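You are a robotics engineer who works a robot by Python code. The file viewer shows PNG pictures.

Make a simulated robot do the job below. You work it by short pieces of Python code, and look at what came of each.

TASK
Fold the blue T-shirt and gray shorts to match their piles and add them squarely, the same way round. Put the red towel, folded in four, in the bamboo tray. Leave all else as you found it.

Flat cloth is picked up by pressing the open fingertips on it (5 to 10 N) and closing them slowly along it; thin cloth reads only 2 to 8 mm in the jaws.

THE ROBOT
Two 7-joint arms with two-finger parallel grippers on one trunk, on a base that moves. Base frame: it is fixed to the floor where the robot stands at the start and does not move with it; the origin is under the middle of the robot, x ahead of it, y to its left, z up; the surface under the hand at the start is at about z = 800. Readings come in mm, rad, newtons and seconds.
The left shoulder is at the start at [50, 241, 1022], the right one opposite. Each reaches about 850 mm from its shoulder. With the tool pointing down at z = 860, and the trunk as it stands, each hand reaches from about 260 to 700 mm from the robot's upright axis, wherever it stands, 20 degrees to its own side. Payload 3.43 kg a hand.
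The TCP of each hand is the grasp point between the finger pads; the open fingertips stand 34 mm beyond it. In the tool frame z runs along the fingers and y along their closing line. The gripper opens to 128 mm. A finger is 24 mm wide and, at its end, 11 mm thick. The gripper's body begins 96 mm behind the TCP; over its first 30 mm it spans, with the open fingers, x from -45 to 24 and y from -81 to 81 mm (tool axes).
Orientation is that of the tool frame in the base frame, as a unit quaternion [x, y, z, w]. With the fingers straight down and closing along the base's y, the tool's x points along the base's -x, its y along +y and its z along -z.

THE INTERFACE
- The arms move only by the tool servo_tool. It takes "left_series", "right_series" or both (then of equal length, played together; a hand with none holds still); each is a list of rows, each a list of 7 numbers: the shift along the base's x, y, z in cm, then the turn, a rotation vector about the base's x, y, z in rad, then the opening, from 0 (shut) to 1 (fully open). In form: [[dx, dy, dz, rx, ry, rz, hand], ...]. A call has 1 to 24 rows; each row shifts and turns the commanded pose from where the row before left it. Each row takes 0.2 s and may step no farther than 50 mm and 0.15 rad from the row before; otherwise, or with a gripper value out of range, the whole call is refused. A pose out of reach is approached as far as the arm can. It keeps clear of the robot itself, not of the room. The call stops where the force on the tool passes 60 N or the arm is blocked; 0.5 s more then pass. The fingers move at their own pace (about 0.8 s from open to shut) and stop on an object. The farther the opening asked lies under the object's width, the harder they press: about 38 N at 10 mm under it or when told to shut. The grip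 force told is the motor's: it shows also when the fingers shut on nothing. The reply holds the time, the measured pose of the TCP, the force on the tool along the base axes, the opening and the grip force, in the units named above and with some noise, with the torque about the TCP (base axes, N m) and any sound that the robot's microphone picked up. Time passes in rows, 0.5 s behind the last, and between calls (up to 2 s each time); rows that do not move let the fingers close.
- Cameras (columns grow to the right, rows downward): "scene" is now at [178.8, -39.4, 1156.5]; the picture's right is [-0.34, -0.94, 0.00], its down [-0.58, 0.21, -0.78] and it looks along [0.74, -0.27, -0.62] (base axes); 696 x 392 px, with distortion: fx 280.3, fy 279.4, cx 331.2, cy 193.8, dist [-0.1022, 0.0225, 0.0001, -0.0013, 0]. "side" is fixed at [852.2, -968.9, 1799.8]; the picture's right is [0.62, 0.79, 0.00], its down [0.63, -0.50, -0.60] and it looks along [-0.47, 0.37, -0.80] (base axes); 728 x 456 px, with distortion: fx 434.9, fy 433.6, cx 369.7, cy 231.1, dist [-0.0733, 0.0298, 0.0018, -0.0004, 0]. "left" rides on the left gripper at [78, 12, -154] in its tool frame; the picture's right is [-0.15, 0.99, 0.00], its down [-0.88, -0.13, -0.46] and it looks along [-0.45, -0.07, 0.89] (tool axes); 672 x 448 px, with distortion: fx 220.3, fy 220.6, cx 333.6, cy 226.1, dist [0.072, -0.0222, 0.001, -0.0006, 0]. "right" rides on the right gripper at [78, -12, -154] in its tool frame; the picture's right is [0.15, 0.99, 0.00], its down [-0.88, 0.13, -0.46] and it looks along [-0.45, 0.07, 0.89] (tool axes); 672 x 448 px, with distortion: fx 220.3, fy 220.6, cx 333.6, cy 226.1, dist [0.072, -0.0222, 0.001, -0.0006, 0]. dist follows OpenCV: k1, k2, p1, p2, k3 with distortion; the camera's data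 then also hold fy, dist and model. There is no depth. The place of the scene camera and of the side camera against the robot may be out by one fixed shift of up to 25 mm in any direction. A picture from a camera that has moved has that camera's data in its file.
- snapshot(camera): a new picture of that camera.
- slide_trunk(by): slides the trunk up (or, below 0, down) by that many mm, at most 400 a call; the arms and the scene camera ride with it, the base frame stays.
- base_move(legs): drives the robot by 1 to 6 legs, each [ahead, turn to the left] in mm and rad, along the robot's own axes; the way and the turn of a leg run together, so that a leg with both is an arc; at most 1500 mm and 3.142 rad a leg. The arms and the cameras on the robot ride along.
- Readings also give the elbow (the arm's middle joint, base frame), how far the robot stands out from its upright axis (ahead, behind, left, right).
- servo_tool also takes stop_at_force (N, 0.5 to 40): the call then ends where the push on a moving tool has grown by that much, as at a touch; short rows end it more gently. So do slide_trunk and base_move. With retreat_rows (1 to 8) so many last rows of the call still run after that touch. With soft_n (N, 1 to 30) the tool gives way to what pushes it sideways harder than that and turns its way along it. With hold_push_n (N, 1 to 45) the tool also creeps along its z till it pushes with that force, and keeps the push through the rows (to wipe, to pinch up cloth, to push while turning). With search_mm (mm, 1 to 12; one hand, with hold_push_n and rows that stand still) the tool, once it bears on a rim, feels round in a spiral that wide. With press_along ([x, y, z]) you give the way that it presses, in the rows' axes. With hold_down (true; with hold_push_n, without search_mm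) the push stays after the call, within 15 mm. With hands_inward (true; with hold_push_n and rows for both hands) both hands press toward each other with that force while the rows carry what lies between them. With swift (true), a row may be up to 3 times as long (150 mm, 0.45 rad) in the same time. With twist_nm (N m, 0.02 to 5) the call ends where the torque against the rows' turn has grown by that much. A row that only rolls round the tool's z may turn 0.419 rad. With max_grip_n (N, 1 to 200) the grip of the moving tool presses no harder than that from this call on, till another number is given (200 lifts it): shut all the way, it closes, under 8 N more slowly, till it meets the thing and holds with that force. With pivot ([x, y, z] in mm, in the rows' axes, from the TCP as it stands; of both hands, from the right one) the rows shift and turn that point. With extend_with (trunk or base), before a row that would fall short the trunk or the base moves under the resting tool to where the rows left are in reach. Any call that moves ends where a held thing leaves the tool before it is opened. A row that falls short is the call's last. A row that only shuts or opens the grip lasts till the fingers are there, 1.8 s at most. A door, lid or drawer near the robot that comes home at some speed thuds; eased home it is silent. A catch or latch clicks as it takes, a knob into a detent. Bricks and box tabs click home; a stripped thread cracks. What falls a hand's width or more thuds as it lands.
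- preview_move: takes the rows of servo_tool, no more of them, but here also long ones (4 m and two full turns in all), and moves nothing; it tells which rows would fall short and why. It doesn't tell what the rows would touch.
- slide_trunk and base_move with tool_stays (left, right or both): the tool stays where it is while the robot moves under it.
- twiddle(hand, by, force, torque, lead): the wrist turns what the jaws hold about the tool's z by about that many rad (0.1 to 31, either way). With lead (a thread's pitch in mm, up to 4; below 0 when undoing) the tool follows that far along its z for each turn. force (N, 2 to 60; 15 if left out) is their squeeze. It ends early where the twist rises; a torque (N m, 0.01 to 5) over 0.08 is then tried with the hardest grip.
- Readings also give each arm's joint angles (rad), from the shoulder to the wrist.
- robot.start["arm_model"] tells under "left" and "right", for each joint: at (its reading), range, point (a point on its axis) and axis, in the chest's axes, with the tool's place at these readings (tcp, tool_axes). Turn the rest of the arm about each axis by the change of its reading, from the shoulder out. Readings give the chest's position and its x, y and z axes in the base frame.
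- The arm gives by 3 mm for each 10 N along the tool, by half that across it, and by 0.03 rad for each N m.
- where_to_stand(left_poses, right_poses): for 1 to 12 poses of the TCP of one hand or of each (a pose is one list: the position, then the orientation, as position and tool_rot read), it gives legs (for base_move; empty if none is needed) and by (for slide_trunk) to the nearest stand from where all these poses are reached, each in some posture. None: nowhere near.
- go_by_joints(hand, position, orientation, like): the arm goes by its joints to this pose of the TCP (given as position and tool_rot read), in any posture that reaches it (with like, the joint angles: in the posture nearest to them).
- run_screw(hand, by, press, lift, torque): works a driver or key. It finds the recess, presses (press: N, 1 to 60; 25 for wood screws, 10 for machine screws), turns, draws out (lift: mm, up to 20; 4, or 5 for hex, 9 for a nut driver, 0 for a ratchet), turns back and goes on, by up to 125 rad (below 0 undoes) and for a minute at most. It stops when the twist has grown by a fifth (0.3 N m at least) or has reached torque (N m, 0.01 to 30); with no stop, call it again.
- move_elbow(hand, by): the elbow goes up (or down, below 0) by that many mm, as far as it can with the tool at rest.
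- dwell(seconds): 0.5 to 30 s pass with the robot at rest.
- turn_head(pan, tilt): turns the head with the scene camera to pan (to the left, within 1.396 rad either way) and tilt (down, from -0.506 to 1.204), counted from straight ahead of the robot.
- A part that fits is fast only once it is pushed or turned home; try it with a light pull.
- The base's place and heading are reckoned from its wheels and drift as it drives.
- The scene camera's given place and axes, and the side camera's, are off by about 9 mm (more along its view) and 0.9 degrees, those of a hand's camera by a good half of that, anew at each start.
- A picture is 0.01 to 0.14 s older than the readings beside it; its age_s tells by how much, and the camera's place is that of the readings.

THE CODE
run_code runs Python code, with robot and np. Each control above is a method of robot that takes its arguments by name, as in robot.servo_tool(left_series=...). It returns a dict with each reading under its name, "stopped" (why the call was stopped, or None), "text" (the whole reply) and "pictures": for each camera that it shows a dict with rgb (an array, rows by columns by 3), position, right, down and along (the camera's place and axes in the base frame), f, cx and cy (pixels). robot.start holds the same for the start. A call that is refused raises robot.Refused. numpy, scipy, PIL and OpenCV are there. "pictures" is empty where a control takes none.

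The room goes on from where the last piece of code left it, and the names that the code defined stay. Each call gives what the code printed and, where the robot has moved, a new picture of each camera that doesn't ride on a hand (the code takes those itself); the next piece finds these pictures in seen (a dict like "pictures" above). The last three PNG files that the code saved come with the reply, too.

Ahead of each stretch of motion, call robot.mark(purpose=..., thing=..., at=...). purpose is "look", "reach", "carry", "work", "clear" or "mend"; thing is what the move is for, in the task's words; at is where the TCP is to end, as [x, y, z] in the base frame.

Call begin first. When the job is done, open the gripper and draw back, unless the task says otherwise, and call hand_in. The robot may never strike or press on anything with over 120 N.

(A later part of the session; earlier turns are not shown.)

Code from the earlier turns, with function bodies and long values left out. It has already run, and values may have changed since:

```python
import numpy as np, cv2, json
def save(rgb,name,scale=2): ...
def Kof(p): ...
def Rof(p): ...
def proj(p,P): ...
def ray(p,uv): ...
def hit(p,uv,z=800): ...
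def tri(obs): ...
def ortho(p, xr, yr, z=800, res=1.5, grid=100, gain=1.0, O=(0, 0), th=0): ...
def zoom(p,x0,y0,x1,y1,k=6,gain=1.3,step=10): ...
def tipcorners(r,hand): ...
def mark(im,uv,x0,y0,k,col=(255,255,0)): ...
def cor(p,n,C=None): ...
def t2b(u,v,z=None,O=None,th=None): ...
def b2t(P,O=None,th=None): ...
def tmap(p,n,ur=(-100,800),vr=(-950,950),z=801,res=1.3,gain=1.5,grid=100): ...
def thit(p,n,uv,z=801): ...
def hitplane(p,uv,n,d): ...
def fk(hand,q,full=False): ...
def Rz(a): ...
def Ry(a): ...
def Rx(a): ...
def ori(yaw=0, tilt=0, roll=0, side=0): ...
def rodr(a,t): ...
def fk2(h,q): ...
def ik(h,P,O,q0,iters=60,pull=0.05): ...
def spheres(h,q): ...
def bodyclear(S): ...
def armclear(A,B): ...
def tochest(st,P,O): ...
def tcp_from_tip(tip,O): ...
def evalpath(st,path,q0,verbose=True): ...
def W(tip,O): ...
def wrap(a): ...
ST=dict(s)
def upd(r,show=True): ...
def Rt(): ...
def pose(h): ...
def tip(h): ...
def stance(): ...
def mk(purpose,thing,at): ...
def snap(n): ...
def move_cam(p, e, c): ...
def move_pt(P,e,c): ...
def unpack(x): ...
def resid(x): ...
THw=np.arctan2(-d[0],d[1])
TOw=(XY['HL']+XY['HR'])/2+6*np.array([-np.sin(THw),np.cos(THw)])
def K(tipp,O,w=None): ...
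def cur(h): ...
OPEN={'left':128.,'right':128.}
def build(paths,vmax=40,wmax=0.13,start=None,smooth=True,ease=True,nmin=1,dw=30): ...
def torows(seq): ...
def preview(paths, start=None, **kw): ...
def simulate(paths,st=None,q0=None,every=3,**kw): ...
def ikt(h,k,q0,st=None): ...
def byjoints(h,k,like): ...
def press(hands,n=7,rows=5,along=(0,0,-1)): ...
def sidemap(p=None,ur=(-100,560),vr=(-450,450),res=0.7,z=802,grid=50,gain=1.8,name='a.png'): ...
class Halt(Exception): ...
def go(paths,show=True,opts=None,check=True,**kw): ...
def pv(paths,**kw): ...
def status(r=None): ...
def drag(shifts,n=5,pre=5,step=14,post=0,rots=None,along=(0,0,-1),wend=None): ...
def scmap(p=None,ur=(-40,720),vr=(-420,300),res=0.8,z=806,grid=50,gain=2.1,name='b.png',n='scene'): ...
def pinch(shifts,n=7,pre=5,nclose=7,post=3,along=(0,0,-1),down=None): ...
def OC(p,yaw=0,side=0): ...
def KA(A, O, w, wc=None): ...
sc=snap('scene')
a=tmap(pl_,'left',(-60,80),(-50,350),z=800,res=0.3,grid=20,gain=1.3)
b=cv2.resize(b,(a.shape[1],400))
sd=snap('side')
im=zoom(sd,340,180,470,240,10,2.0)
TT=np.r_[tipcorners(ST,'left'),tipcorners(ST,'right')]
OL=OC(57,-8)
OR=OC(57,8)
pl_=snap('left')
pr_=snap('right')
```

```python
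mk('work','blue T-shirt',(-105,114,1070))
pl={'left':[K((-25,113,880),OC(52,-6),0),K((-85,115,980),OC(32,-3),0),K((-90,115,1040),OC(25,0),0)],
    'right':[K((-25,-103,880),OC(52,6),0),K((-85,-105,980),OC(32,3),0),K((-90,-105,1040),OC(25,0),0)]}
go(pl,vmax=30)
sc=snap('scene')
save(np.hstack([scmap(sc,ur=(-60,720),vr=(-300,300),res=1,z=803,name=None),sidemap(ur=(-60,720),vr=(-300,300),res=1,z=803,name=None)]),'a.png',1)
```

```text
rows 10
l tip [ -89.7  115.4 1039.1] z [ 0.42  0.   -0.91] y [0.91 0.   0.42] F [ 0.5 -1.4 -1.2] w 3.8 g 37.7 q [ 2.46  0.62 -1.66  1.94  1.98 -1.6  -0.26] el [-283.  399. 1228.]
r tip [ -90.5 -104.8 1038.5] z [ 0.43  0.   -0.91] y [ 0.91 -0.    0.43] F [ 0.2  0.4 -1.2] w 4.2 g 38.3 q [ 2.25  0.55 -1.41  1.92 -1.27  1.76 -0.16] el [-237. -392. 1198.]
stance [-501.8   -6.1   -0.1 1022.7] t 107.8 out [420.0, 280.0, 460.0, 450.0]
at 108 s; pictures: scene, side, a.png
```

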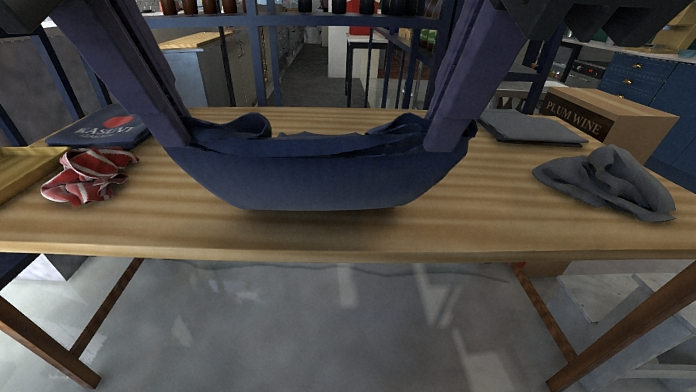

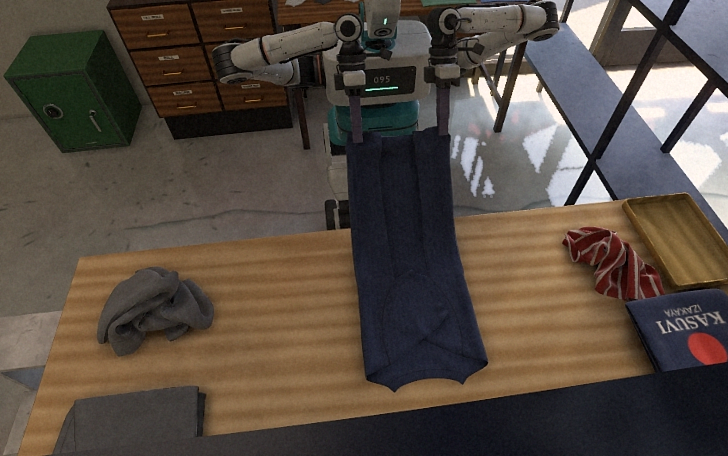

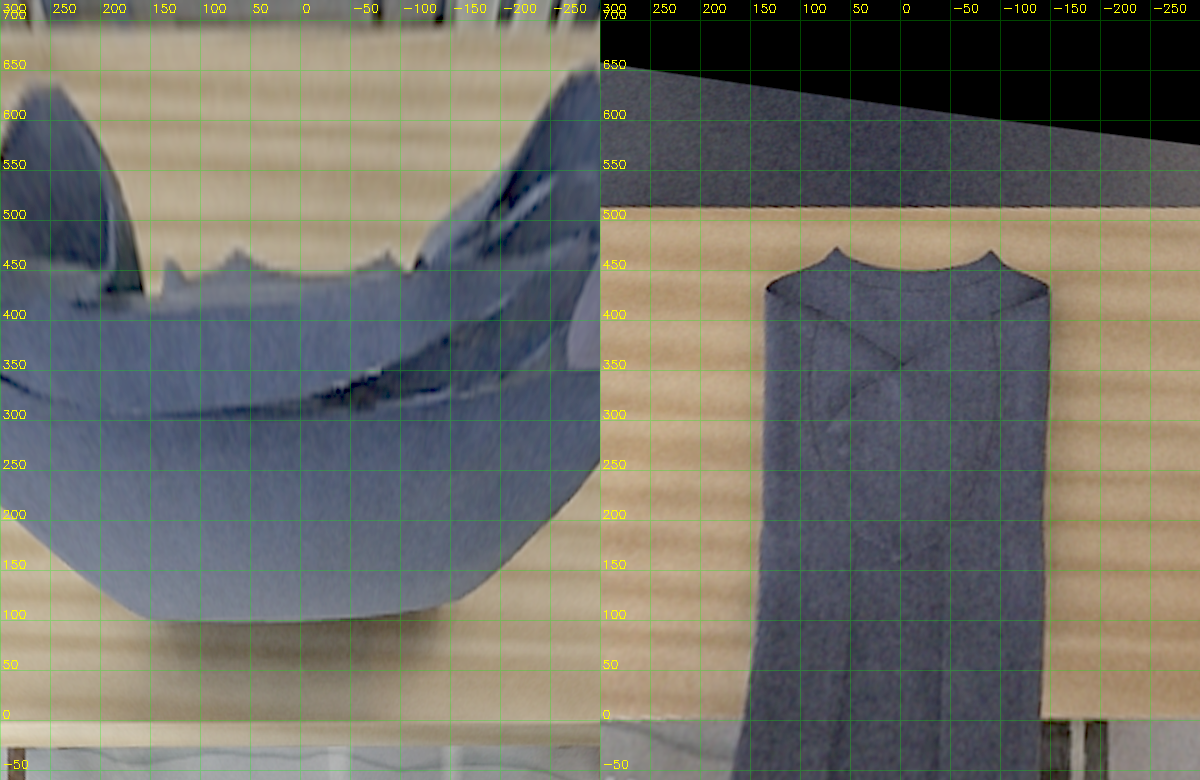

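```python
mk('work','blue T-shirt',(420,105,850))
go({'left':[K((-45,108,1080),OC(28,0),0)],'right':[K((-45,-112,1080),OC(28,0),0)]},vmax=25,show=False)
upd(robot.base_move(legs=[[310,0]]))
sidemap(ur=(-60,560),vr=(-300,300),res=0.7,z=803);
```

```text
l tip [ 267.   107.8 1080.3] z [ 0.47 -0.   -0.88] y [0.88 0.   0.47] F [-0.6 -1.  -1.1] w 3.8 g 37.6 q [ 2.45  0.54 -1.65  1.73  1.92 -1.64 -0.38] el [  38.  377. 1235.]
r tip [ 268.  -112.6 1080.5] z [ 0.47 -0.   -0.88] y [0.88 0.01 0.47] F [-0.6  0.9 -0.7] w 4.2 g 38.0 q [ 2.28  0.52 -1.44  1.72 -1.34  1.78 -0.33] el [  75. -383. 1207.]
stance [-183.9   -5.1    0.3 1023.1] t 111.5 out [470.0, 280.0, 440.0, 440.0]
at 112 s; pictures: scene, side, a.png
```

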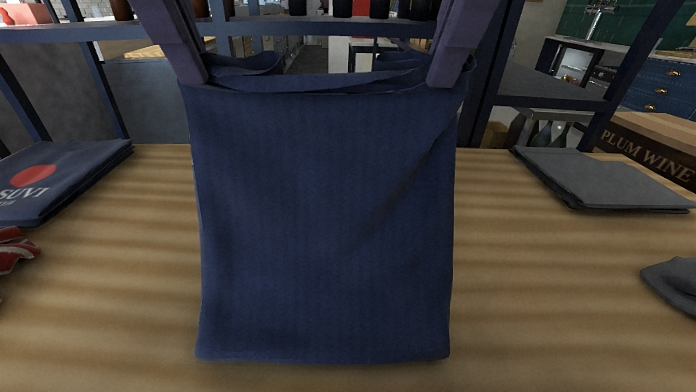

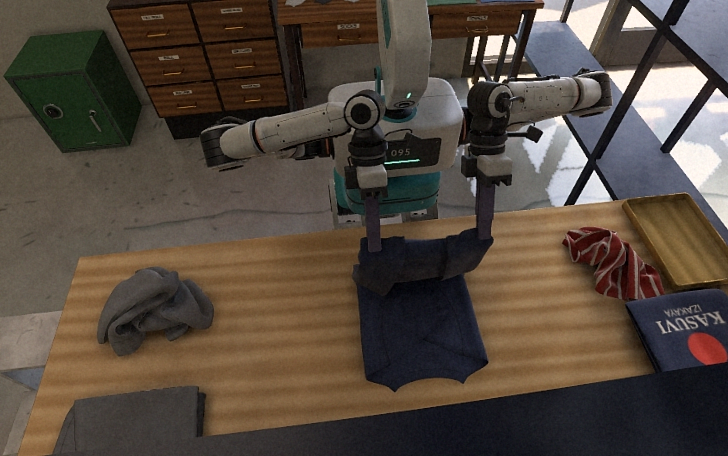

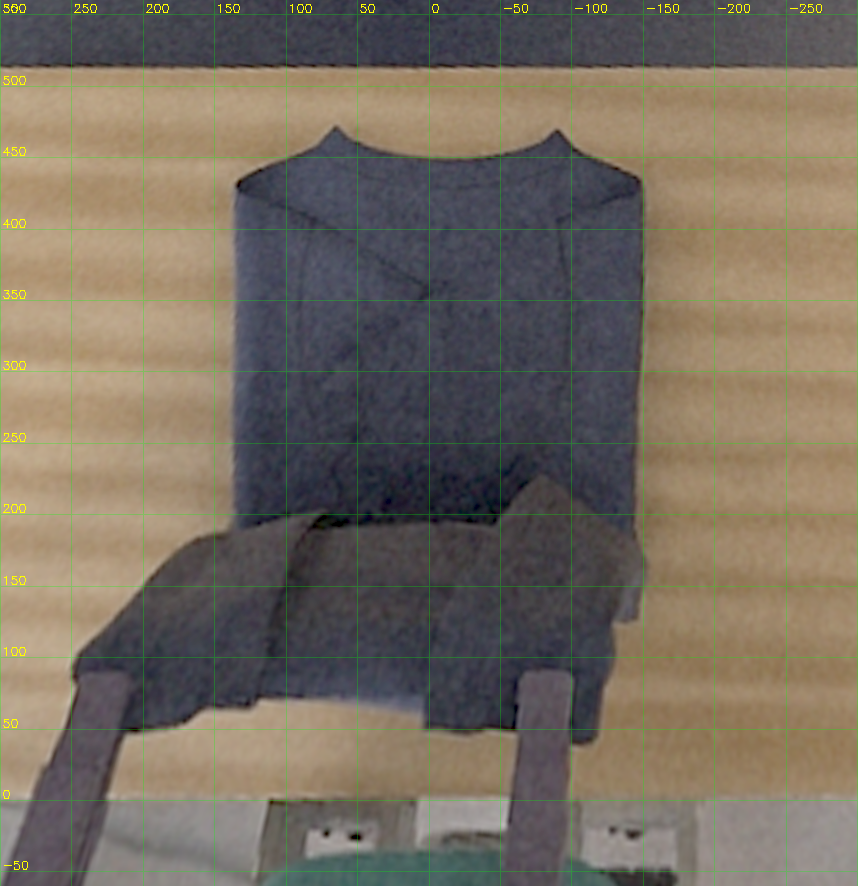

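```python
sc=seen['scene'];print(thit(sc,'scene',[(196,358),(320,364),(449,357)],808).round())
pl={'left':[K((335,106,1015),OC(12,0),0),K((390,104,935),OC(2,0),0),K((412,103,860),OC(-2,0),0)],
    'right':[K((335,-114,1015),OC(12,0),0),K((390,-116,935),OC(2,0),0),K((412,-117,860),OC(-2,0),0)]}
go(pl,vmax=26)
sc=snap('scene')
save(np.hstack([scmap(sc,ur=(40,560),vr=(-230,230),res=0.7,z=810,name=None),sidemap(ur=(40,560),vr=(-230,230),res=0.7,z=806,name=None)]),'a.png',1)
save(np.hstack([zoom(snap('left'),150,60,480,330,2,1.7),zoom(snap('right'),150,60,480,330,2,1.9)]),'b.png',1)
```

```text
[[ 137.  132.  808.]
 [ 136.   -8.  808.]
 [ 142. -156.  808.]]
rows 12
l tip [411.9 102.8 859.8] z [-0.03 -0.   -1.  ] y [ 1.    0.   -0.03] F [-0.3  1.5 -0.2] w 3.5 g 37.8 q [ 1.85  0.12 -1.82  0.75  1.93 -1.66 -0.97] el [ 161.  255. 1104.]
r tip [ 411.8 -117.4  860.9] z [-0.04  0.   -1.  ] y [ 1.    0.   -0.04] F [0.1 1.1 1.7] w 3.8 g 38.1 q [ 1.78  0.15 -1.63  0.75 -1.39  1.74 -0.96] el [ 168. -273. 1087.]
stance [-183.3   -5.2    0.3 1023. ] t 116.1 out [670.0, 280.0, 330.0, 330.0]
at 116 s; pictures: scene, side, a.png, b.png
```

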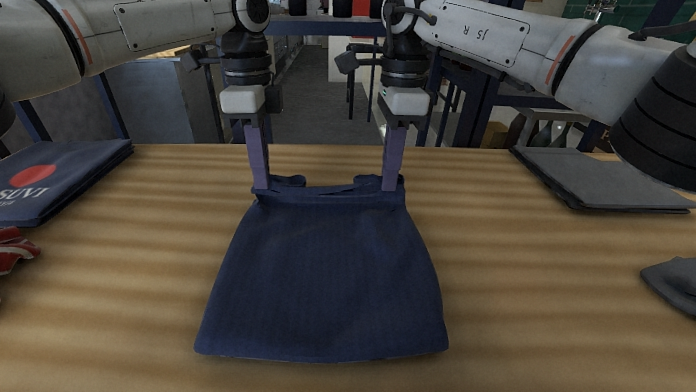

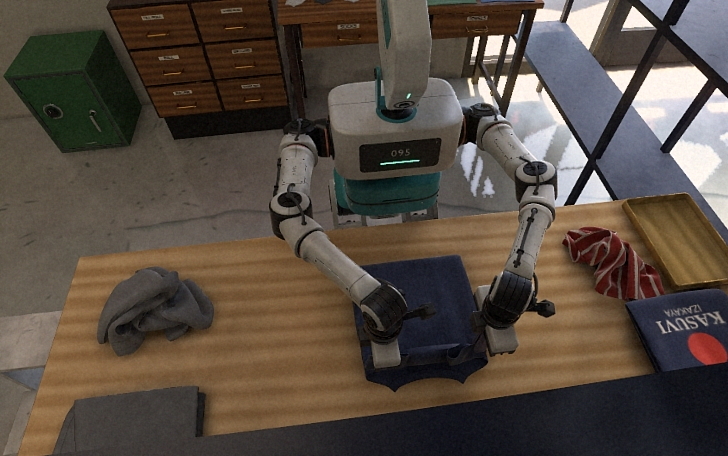

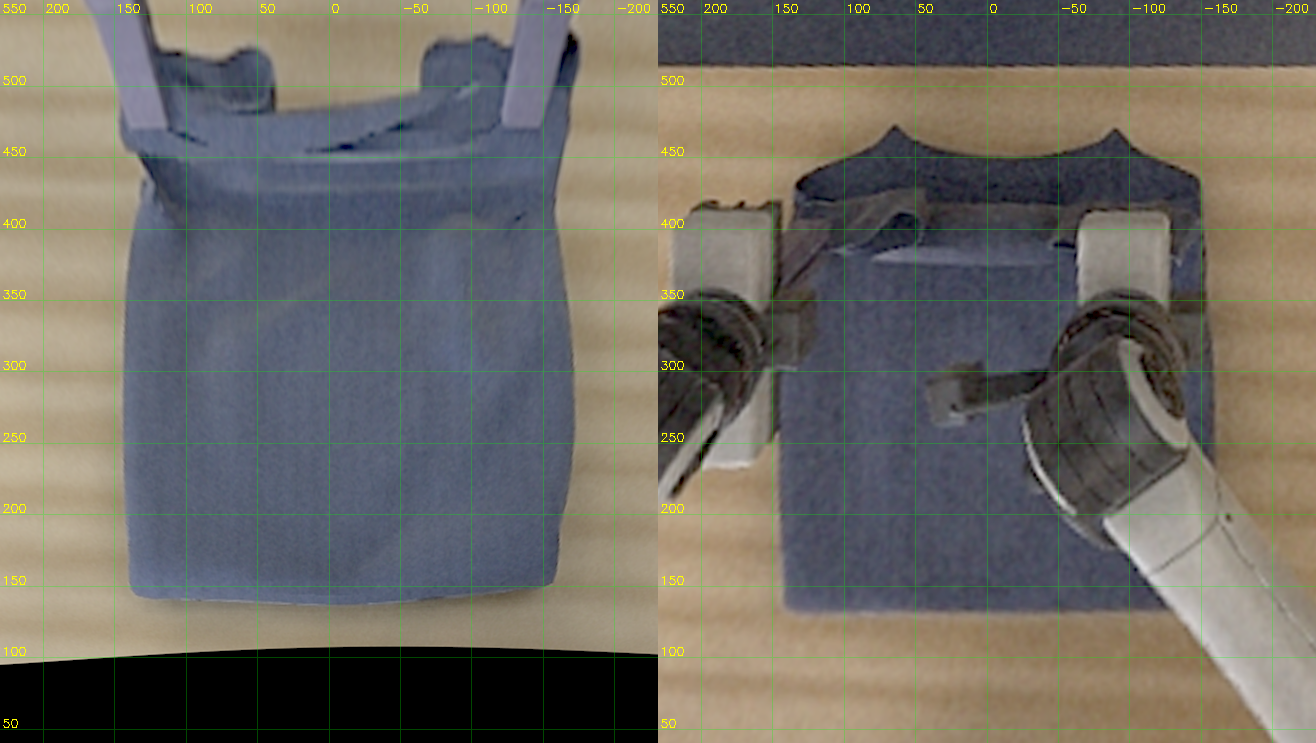

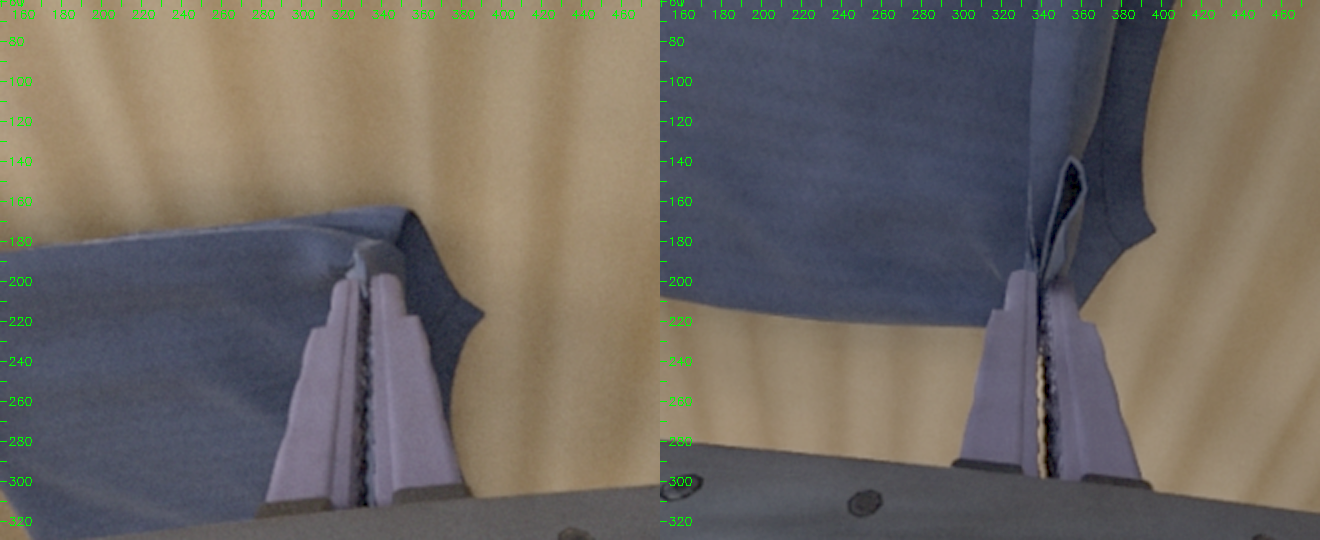

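```python
mk('work','blue T-shirt',(436,103,860))
go({'left':[K((436,103,826),OC(1,0),0)],'right':[K((436,-117,826),OC(1,0),0)]},vmax=16,show=False)
mk('clear','blue T-shirt',(460,103,900))
go({'left':[K((441,103,824),OC(2,0),20),K((485,103,819),OC(13,0),24),K((492,103,850),OC(16,0),30)],
    'right':[K((441,-117,824),OC(2,0),20),K((485,-117,819),OC(13,0),24),K((492,-117,850),OC(16,0),30)]},vmax=16,dw=10)
sc=snap('scene')
save(np.hstack([scmap(sc,ur=(40,560),vr=(-230,230),res=0.7,z=812,name=None),sidemap(ur=(40,560),vr=(-230,230),res=0.7,z=808,name=None)]),'a.png',1)
save(np.hstack([zoom(snap('left'),50,60,380,330,2,1.7),zoom(snap('right'),50,30,380,300,2,1.9)]),'b.png',1)
```

```text
rows 8
l tip [492.9 103.5 849.5] z [ 0.28  0.   -0.96] y [ 0.96 -0.    0.28] F [-0.2 -2.  -1.4] w 28.7 g 0.1 q [ 1.84  0.14 -1.88  0.8   1.78 -1.34 -0.94] el [ 162.  260. 1101.]
r tip [ 491.7 -116.7  849.5] z [ 0.27  0.   -0.96] y [0.96 0.   0.27] F [ 0.1  0.4 -0.1] w 30.1 g 0.1 q [ 1.76  0.18 -1.67  0.82 -1.55  1.43 -0.92] el [ 168. -281. 1081.]
stance [-183.3   -5.2    0.3 1023.4] t 119.9 out [710.0, 280.0, 340.0, 340.0]
at 120 s; pictures: scene, side, a.png, b.png
```

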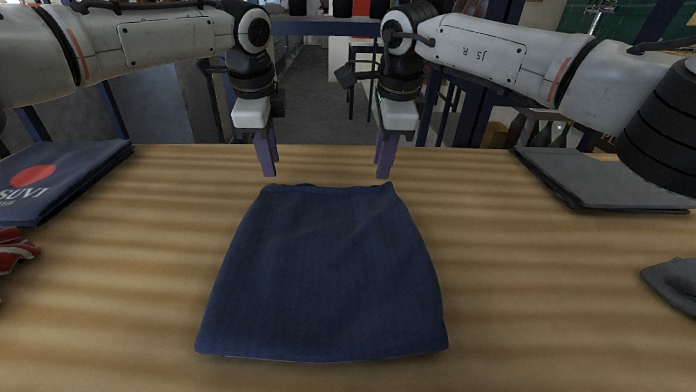

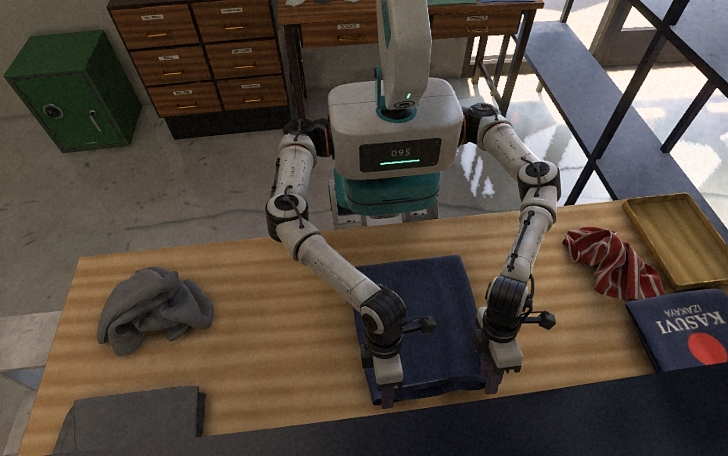

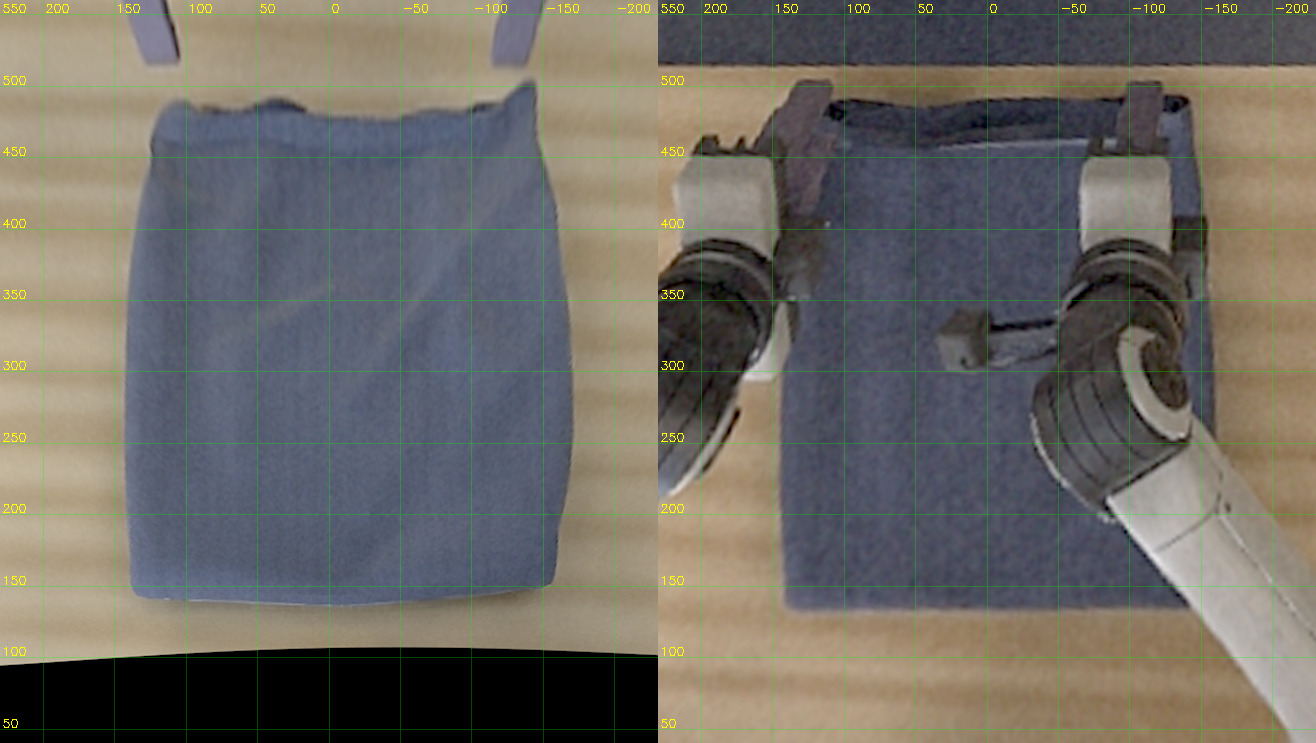

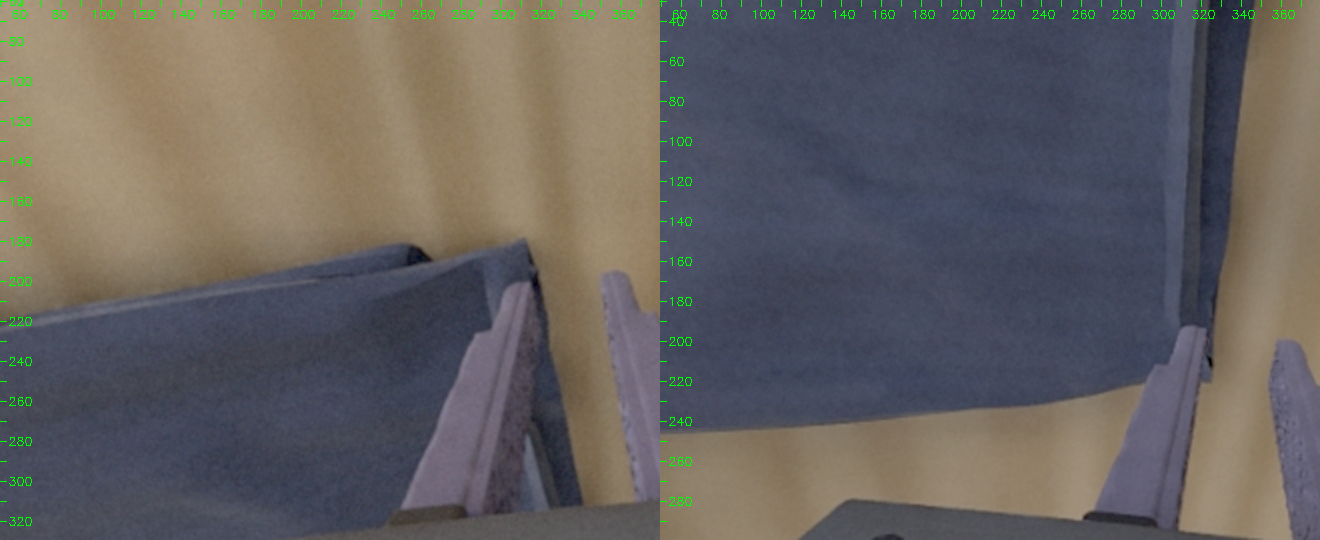

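```python
mk('reach','blue T-shirt',(160,100,850))
upd(robot.base_move(legs=[[-315,0]]),False)
OL=OC(55,-8);OR=OC(55,8)
def KB(B,O,w):
    # key from the outer tip edge of the lower (-y) finger
    return K(np.array(B,float)+O[:,1]*(w/2+11),O,w)
go({'left':[KB((178,100,835),OC(40,-5),6),KB((182,100,815),OC(45,-6),6)],'right':[KB((178,-112,835),OC(40,5),6),KB((182,-112,815),OC(45,6),6)]},vmax=40,dw=14)
sc=snap('scene')
save(np.hstack([scmap(sc,ur=(-40,560),vr=(-230,230),res=0.7,z=812,name=None),sidemap(ur=(-40,560),vr=(-230,230),res=0.7,z=808,name=None)]),'a.png',1)
save(np.hstack([zoom(snap('left'),150,60,480,330,2,1.7),zoom(snap('right'),150,60,480,330,2,1.9)]),'b.png',1)
```

```text
rows 5
l tip [192.5  98.7 823.7] z [ 0.7  -0.08 -0.71] y [ 0.7  -0.07  0.71] F [-0.2 -2.7 -0.5] w 5.2 g 0.1 q [ 1.9   0.4  -2.08  1.5   1.12 -0.83 -0.28] el [-177.  342. 1108.]
r tip [ 192.3 -111.2  824.2] z [ 0.7   0.07 -0.71] y [0.7  0.07 0.71] F [ 0.8 -0.3  1.1] w 6.6 g 0.1 q [ 1.73  0.48 -1.82  1.52 -2.15  0.99 -0.38] el [-171. -373. 1062.]
stance [-506.9   -5.3    0.4 1022.7] t 123.4 out [710.0, 280.0, 420.0, 440.0]
at 123 s; pictures: scene, side, a.png, b.png
```

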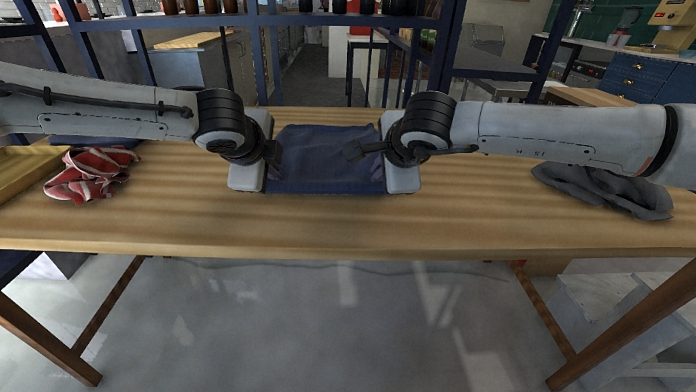

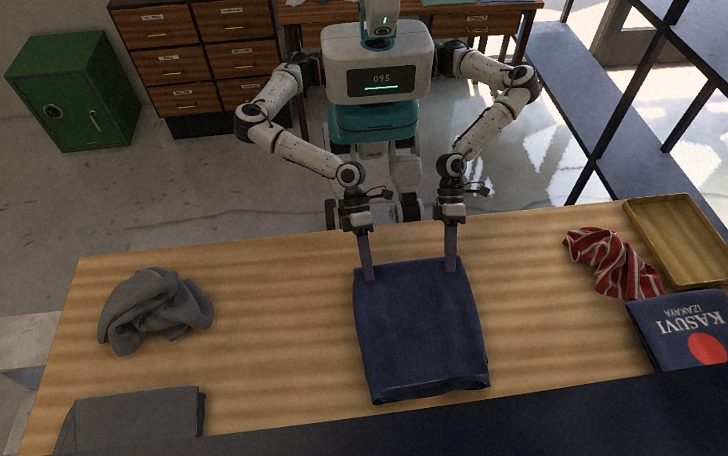

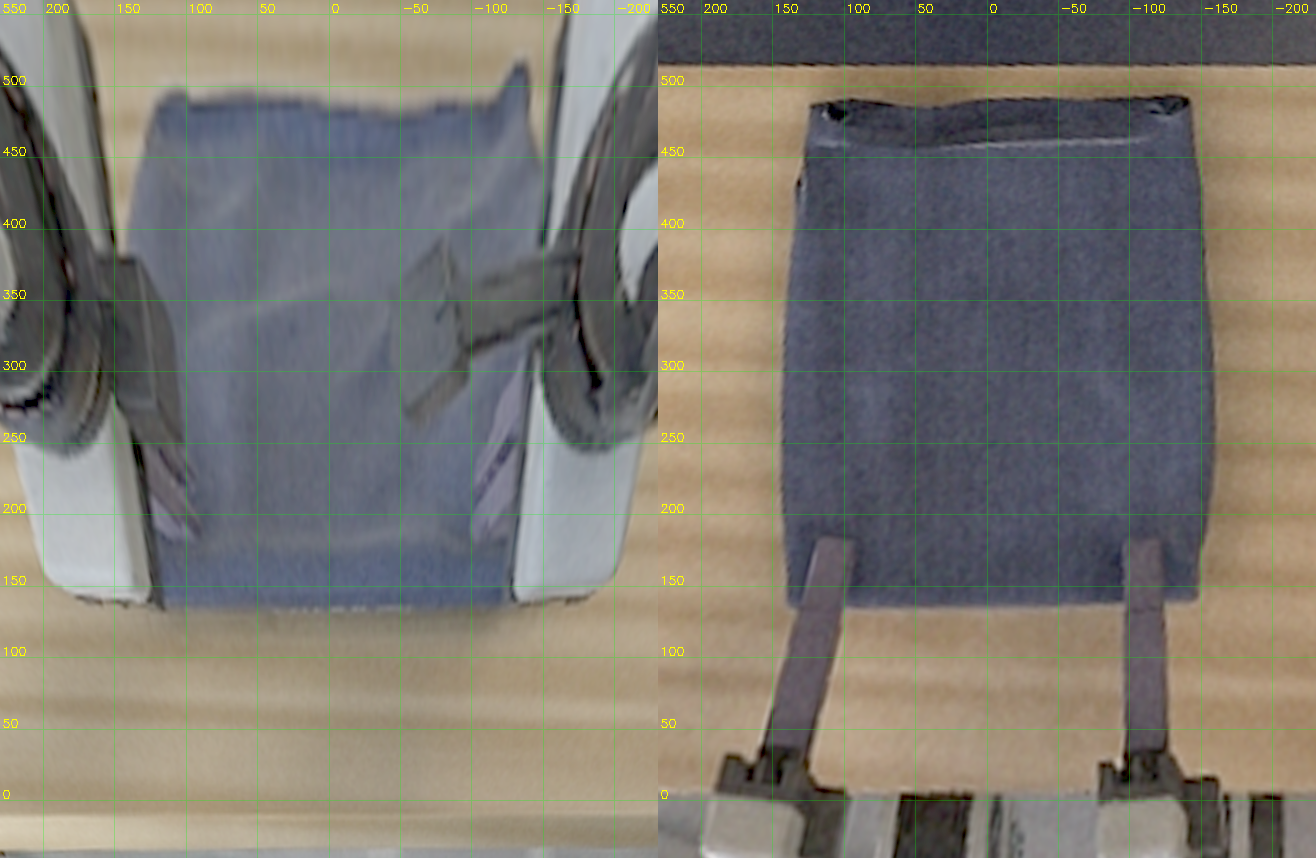

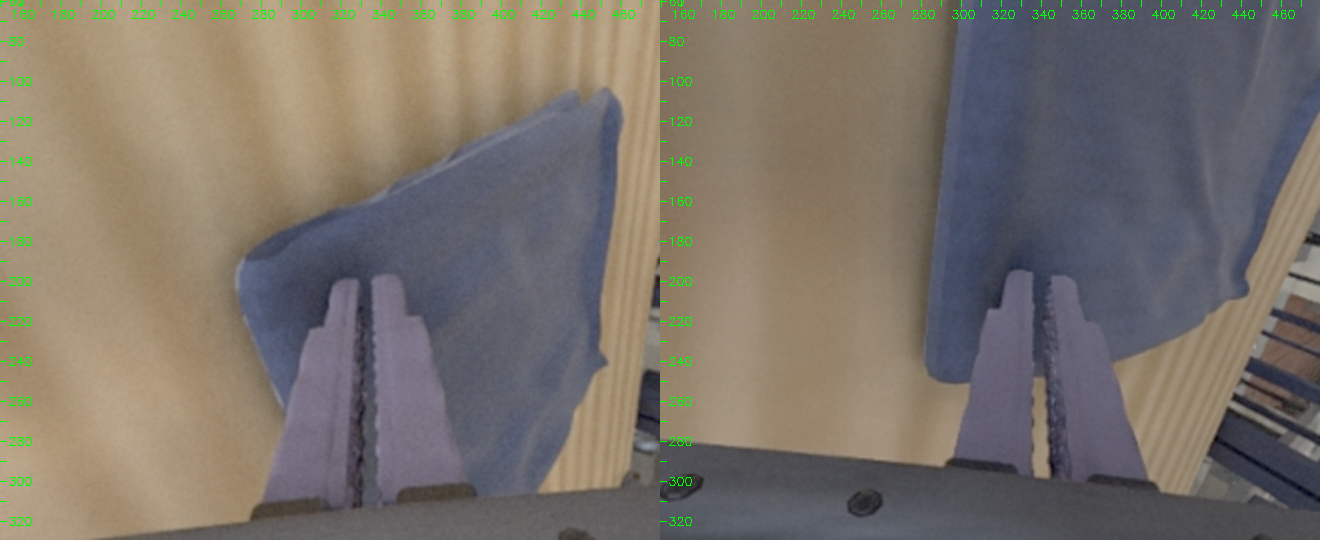

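```python
mk('work','blue T-shirt',(0,100,840))
go({'left':[KB((182,100,809.5),OC(45,-6),6)],'right':[KB((182,-112,809.5),OC(45,6),6)]},vmax=10,show=False)
press(['left','right'],n=5,rows=5)
drag({'left':(-170,0),'right':(-172,0)},n=5,pre=0,step=19)
sc=snap('scene')
save(np.hstack([scmap(sc,ur=(-80,400),vr=(-230,230),res=0.7,z=800,name=None),sidemap(ur=(-80,400),vr=(-230,230),res=0.7,z=808,name=None)]),'a.png',1)
save(np.hstack([zoom(snap('left'),150,60,480,330,2,1.7),zoom(snap('right'),150,60,480,330,2,1.9)]),'b.png',1)
```

```text
TEXT: ['left_mean force: [-2.18, -2.97, 2.88]', 'right_mean force: [0.05, -1.7, 3.92]']
l tip [192.3  98.8 818.1] z [ 0.71 -0.07 -0.7 ] y [ 0.7  -0.08  0.71] F [-0.7 -3.7  4.2] w 4.9 g 0.1 q [ 1.89  0.4  -2.09  1.5   1.09 -0.83 -0.27] el [-176.  340. 1104.]
r tip [ 191.8 -110.5  819.6] z [ 0.71  0.07 -0.71] y [0.7  0.08 0.71] F [ 0.9 -1.7  4.6] w 6.3 g 0.1 q [ 1.72  0.48 -1.82  1.52 -2.17  0.99 -0.38] el [-171. -371. 1059.]
stance [-506.9   -5.3    0.4 1022.7] t 126.2 out [710.0, 280.0, 420.0, 440.0]
l tip [ 24.5  99.  817.5] z [ 0.71 -0.07 -0.7 ] y [ 0.69 -0.08  0.72] F [ 2.3 -3.8  5.5] w 4.5 g 0.0 q [ 1.96  0.59 -2.05  2.2   0.83 -1.18  0.17] el [-208.  395. 1117.]
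r tip [  20.7 -110.7  819. ] z [ 0.71  0.08 -0.7 ] y [0.69 0.08 0.72] F [2.  0.8 5.1] w 5.9 g 0.1 q [ 1.74  0.68 -1.81  2.22 -2.35  1.34  0.02] el [-201. -426. 1061.]
stance [-506.9   -5.3    0.4 1022.7] t 128.7 out [540.0, 280.0, 470.0, 480.0]
at 130 s; pictures: scene, side, a.png, b.png
```

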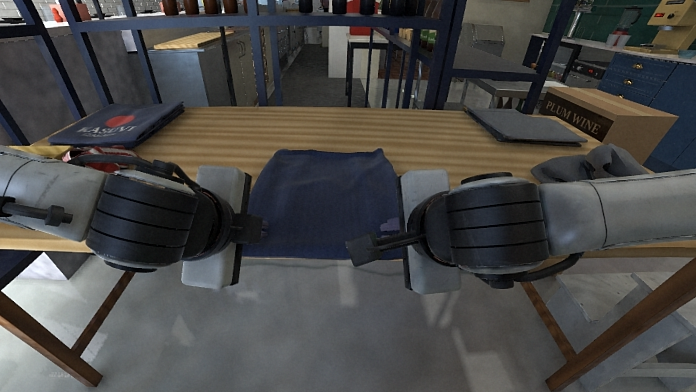

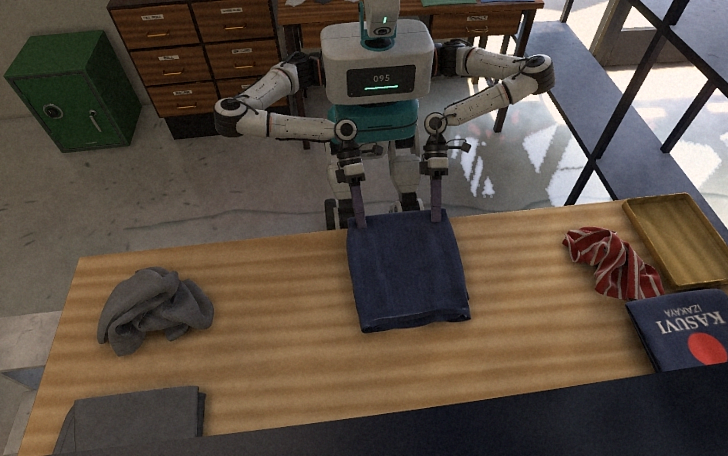

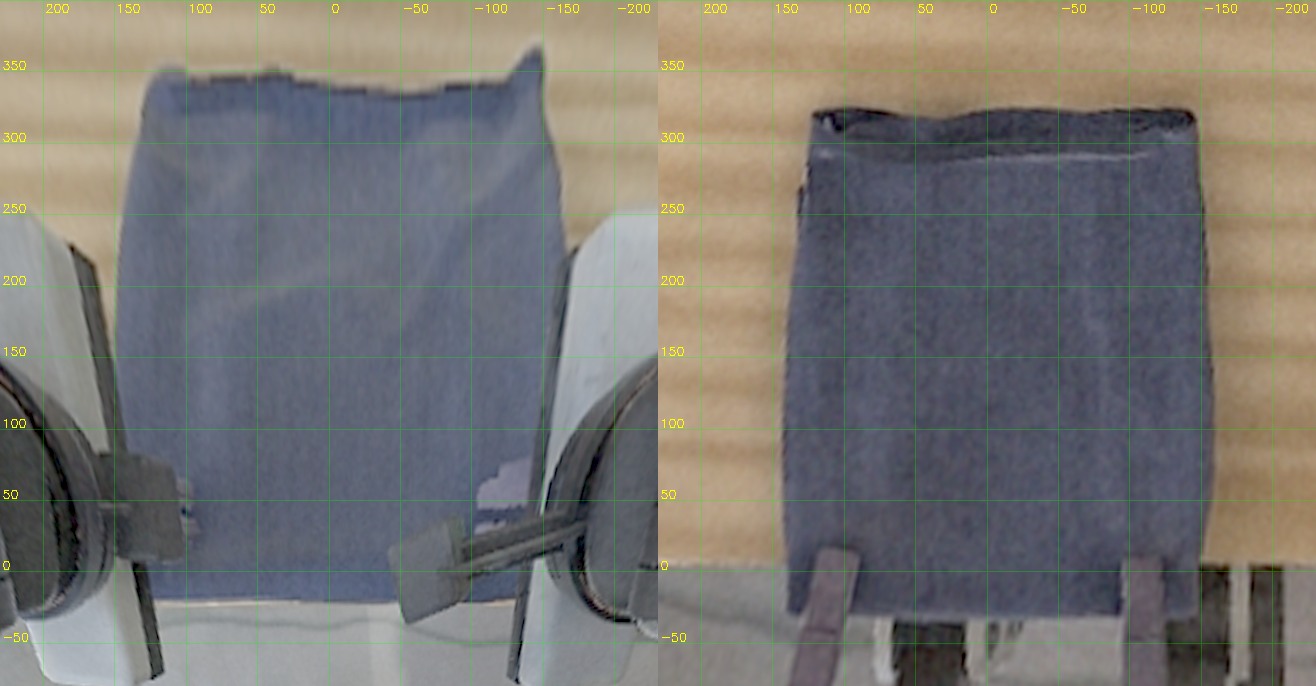

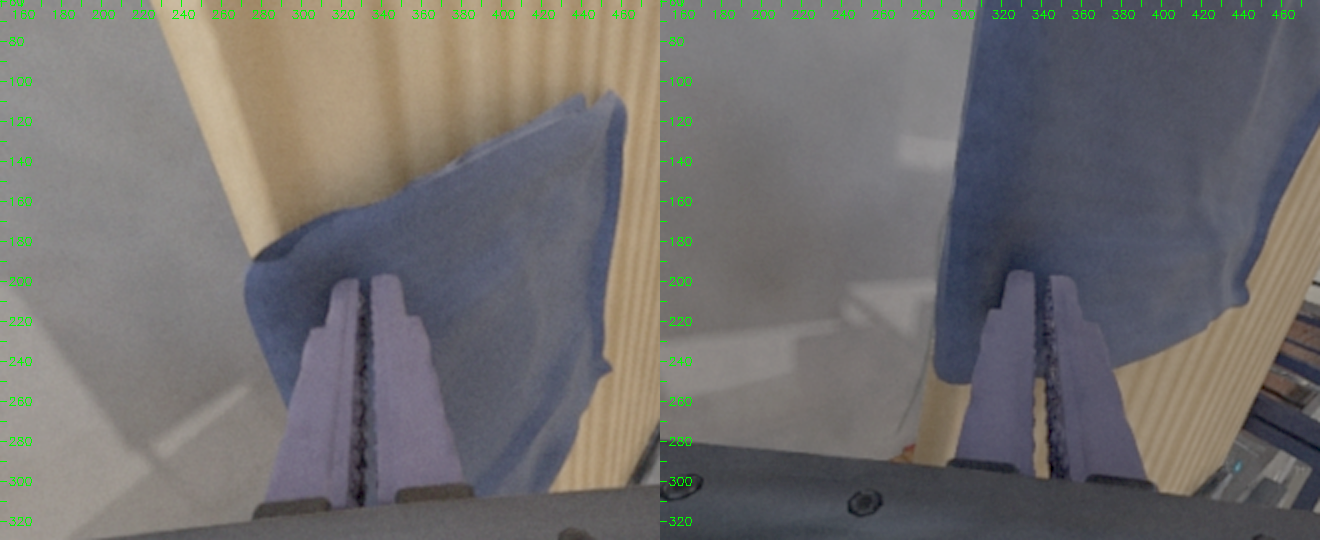

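```python
def clamp_in(vl,vr,uedge,ufin=-3,z=805,w=56,p=57,yaw=8,first=True):
    OL=OC(p,-yaw);OR=OC(p,yaw);pl={}
    for h,v,O in(('left',vl,OL),('right',vr,OR)):
        t=tip(h)
        pl[h]=([K((t[0]-12,(t[1]+v)/2,t[2]+24),pose(h)[1],OPEN[h]+6)] if first else [])+[K((uedge-22,v,z+38),O,w-16),K((uedge-30,v,z+3),O,w),K((ufin,v,z),O,w)]
    return pl
mk('reach','blue T-shirt',(-32,112,824))
go(clamp_in(112,-121,-32),vmax=24,dw=20)
save(np.hstack([zoom(snap('left'),230,120,430,300,3.4,1.7),zoom(snap('right'),230,120,430,300,3.4,1.9)]),'b.png',1)
```

```text
Traceback (most recent call last):
  File "code62", line 9, in <module>
    go(clamp_in(112,-121,-32),vmax=24,dw=20)
    ~~^^^^^^^^^^^^^^^^^^^^^^^^^^^^^^^^^^^^^^
  File "code32", line 10, in go
    if 'every row is in reach' not in t: raise Halt('preview (rows %d-%d of %d): '%(i,j,N)+t)
                                         ^^^^^^^^^^^^^^^^^^^^^^^^^^^^^^^^^^^^^^^^^^^^^^^^^^^^
Halt: preview (rows 0-10 of 10): left hand would fall short: row 5, 6 (row 5: joint 4 at its end (1 is at the shoulder); short by 17.0 mm and 0.052 rad; another posture of the arm reaches the last pose; with extend_with the robot looks for a place from which the rows are in reach)
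right hand would fall short: row 5, 6 (row 5: joint 4 at its end (1 is at the shoulder); short by 17.0 mm and 0.052 rad; another posture of the arm reaches the last pose; with extend_with the robot looks for a place from which the rows are in reach)
at 130 s; pictures: scene, side
```

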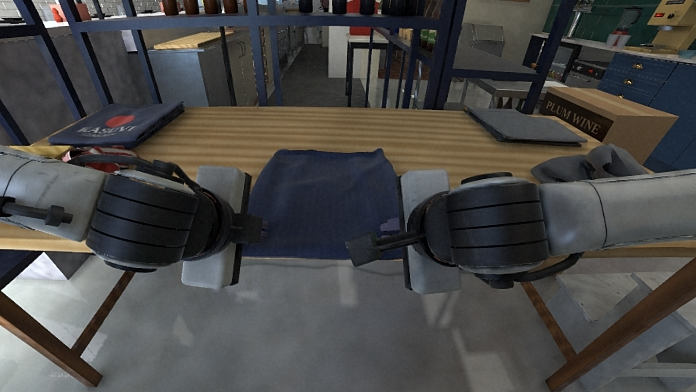

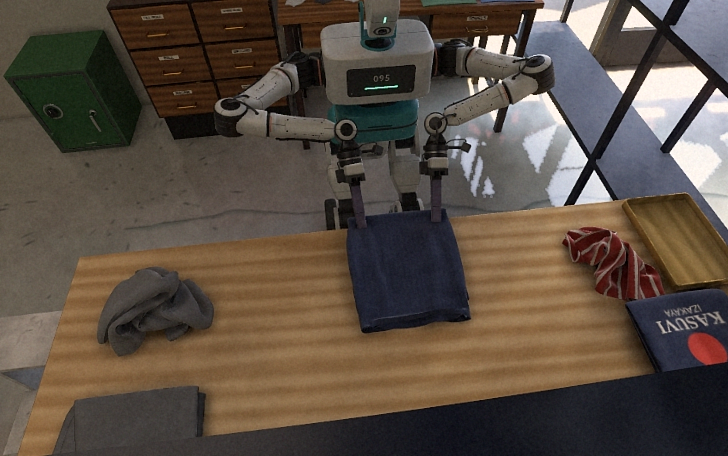

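```python
def clamp_in(vl,vr,uedge,ufin=-3,z=805,w=56,p=57,yaw=6,first=True):
    pl={}
    for h,v,sg in(('left',vl,-1),('right',vr,1)):
        t=tip(h)
        pl[h]=([K((t[0]-10,(t[1]+v)/2,t[2]+28),pose(h)[1],OPEN[h]+20)] if first else [])+[K((uedge+12,v,z+58),OC(45,sg*yaw),70),K((uedge+10,v,z+12),OC(47,sg*yaw),72),K((ufin,v,z),OC(p,sg*yaw),w)]
    return pl
go(clamp_in(112,-121,-32),vmax=22,dw=16)
save(np.hstack([zoom(snap('left'),230,120,430,300,3.4,1.7),zoom(snap('right'),230,120,430,300,3.4,1.9)]),'b.png',1)
```

```text
rows 9
l tip [ -4.9 112.4 801.3] z [ 0.82 -0.09 -0.56] y [ 0.56 -0.06  0.83] F [-1.8 -2.9 -1.5] w 56.0 g 0.1 q [ 1.87  0.62 -2.17  2.4   0.42 -1.36  0.42] el [-204.  402. 1089.]
r tip [  -3.4 -120.7  801.6] z [ 0.83  0.08 -0.56] y [0.55 0.05 0.83] F [-1.5 -2.1  0.2] w 56.0 g 0.1 q [ 1.64  0.71 -1.94  2.4  -2.76  1.46  0.24] el [-204. -433. 1032.]
stance [-506.9   -5.3    0.4 1022.2] t 132.1 out [520.0, 280.0, 480.0, 500.0]
at 132 s; pictures: scene, side, b.png
```

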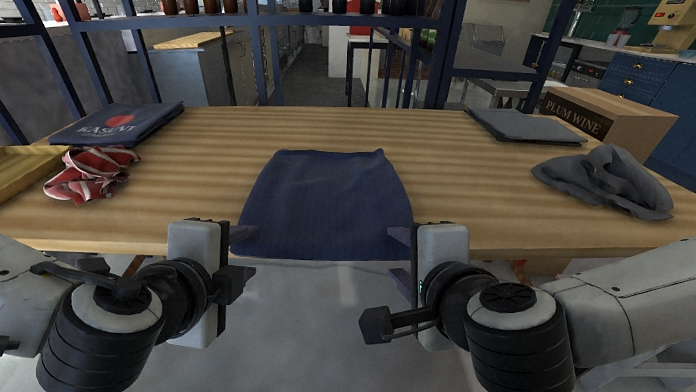

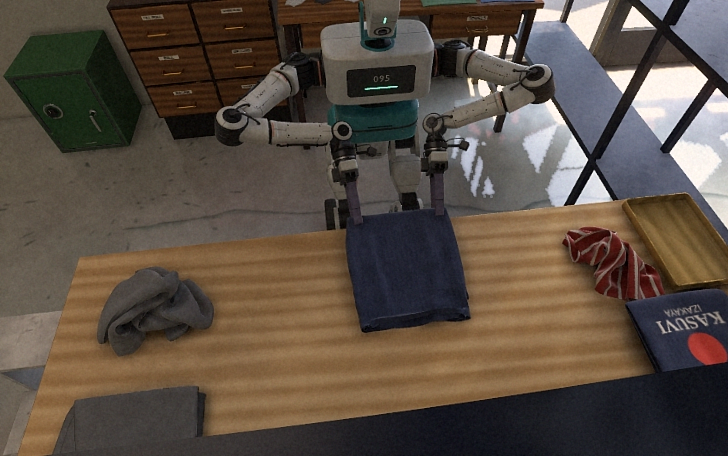

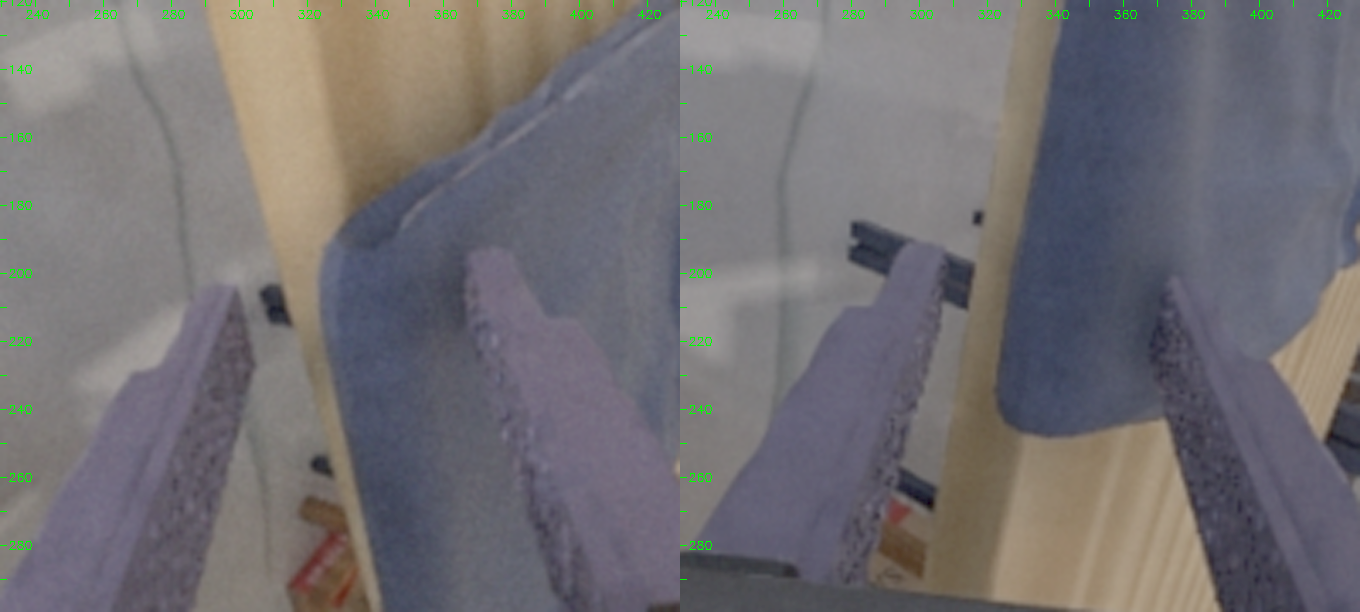

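```python
def shut(moves,n=4,hold=2):
    a={}
    for h,m in moves.items():
        w0=OPEN[h];d=Rt()@np.array(m,float)/10/n;ws=np.linspace(w0,0,n+1)[1:];ws[ws<12.5]=0
        a[h+'_series']=[[float(x) for x in d]+[0,0,0,float(w/128)] for w in ws]+[[0,0,0,0,0,0,0]]*hold;OPEN[h]=0
    return upd(robot.servo_tool(**a))
shut({'left':(1,0,4),'right':(0,0,4)})
assert min(ST['left_gripper_width'],ST['right_gripper_width'])>5
mk('work','blue T-shirt',(-100,113,1100))
pl={'left':[K((0,113,870),OC(52,-5),0),K((-15,113,980),OC(35,-2),0),K((-60,113,1070),OC(25,0),0),K((-95,113,1075),OC(20,0),0)],
    'right':[K((0,-122,870),OC(52,5),0),K((-15,-122,980),OC(35,2),0),K((-60,-122,1070),OC(25,0),0),K((-95,-122,1075),OC(20,0),0)]}
go(pl,vmax=28)
save(zoom(snap('side'),300,60,520,260,4.5,2.0),'a.png',1)
save(np.hstack([zoom(snap('left'),50,0,380,330,2,1.7),zoom(snap('right'),50,0,380,330,2,1.9)]),'b.png',1)
```

```text
TEXT: ['left_mean force: [-2.25, -3.37, 4.47]', 'right_mean force: [-0.21, -0.89, 2.78]']
l tip [ -2.2 112.  809.1] z [ 0.83 -0.09 -0.55] y [ 0.54 -0.06  0.84] F [-0.3 -4.2  4.4] w 8.0 g 33.4 q [ 1.88  0.62 -2.17  2.4   0.41 -1.36  0.42] el [-205.  405. 1092.]
r tip [  -2.7 -120.6  808.6] z [ 0.83  0.09 -0.55] y [0.55 0.05 0.84] F [ 0.7 -0.8  3.4] w 7.3 g 29.5 q [ 1.65  0.71 -1.93  2.4  -2.76  1.47  0.24] el [-205. -433. 1034.]
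stance [-506.9   -5.3    0.4 1022.3] t 133.8 out [510.0, 280.0, 480.0, 500.0]
rows 13
l tip [ -96.4  112.7 1071.9] z [ 0.33  0.   -0.94] y [0.94 0.   0.33] F [ 0.9 -1.5 -1.5] w 7.7 g 31.8 q [ 2.46  0.55 -1.63  1.74  2.08 -1.72 -0.36] el [-284.  382. 1235.]
r tip [ -95.5 -122.8 1072.9] z [ 0.34 -0.   -0.94] y [0.94 0.   0.34] F [ 0.3  0.7 -0.6] w 7.0 g 27.6 q [ 2.37  0.56 -1.5   1.74 -1.13  1.8  -0.31] el [-262. -393. 1220.]
stance [-506.9   -5.3    0.4 1023. ] t 136.9 out [430.0, 280.0, 450.0, 450.0]
at 138 s; pictures: scene, side, a.png, b.png
```

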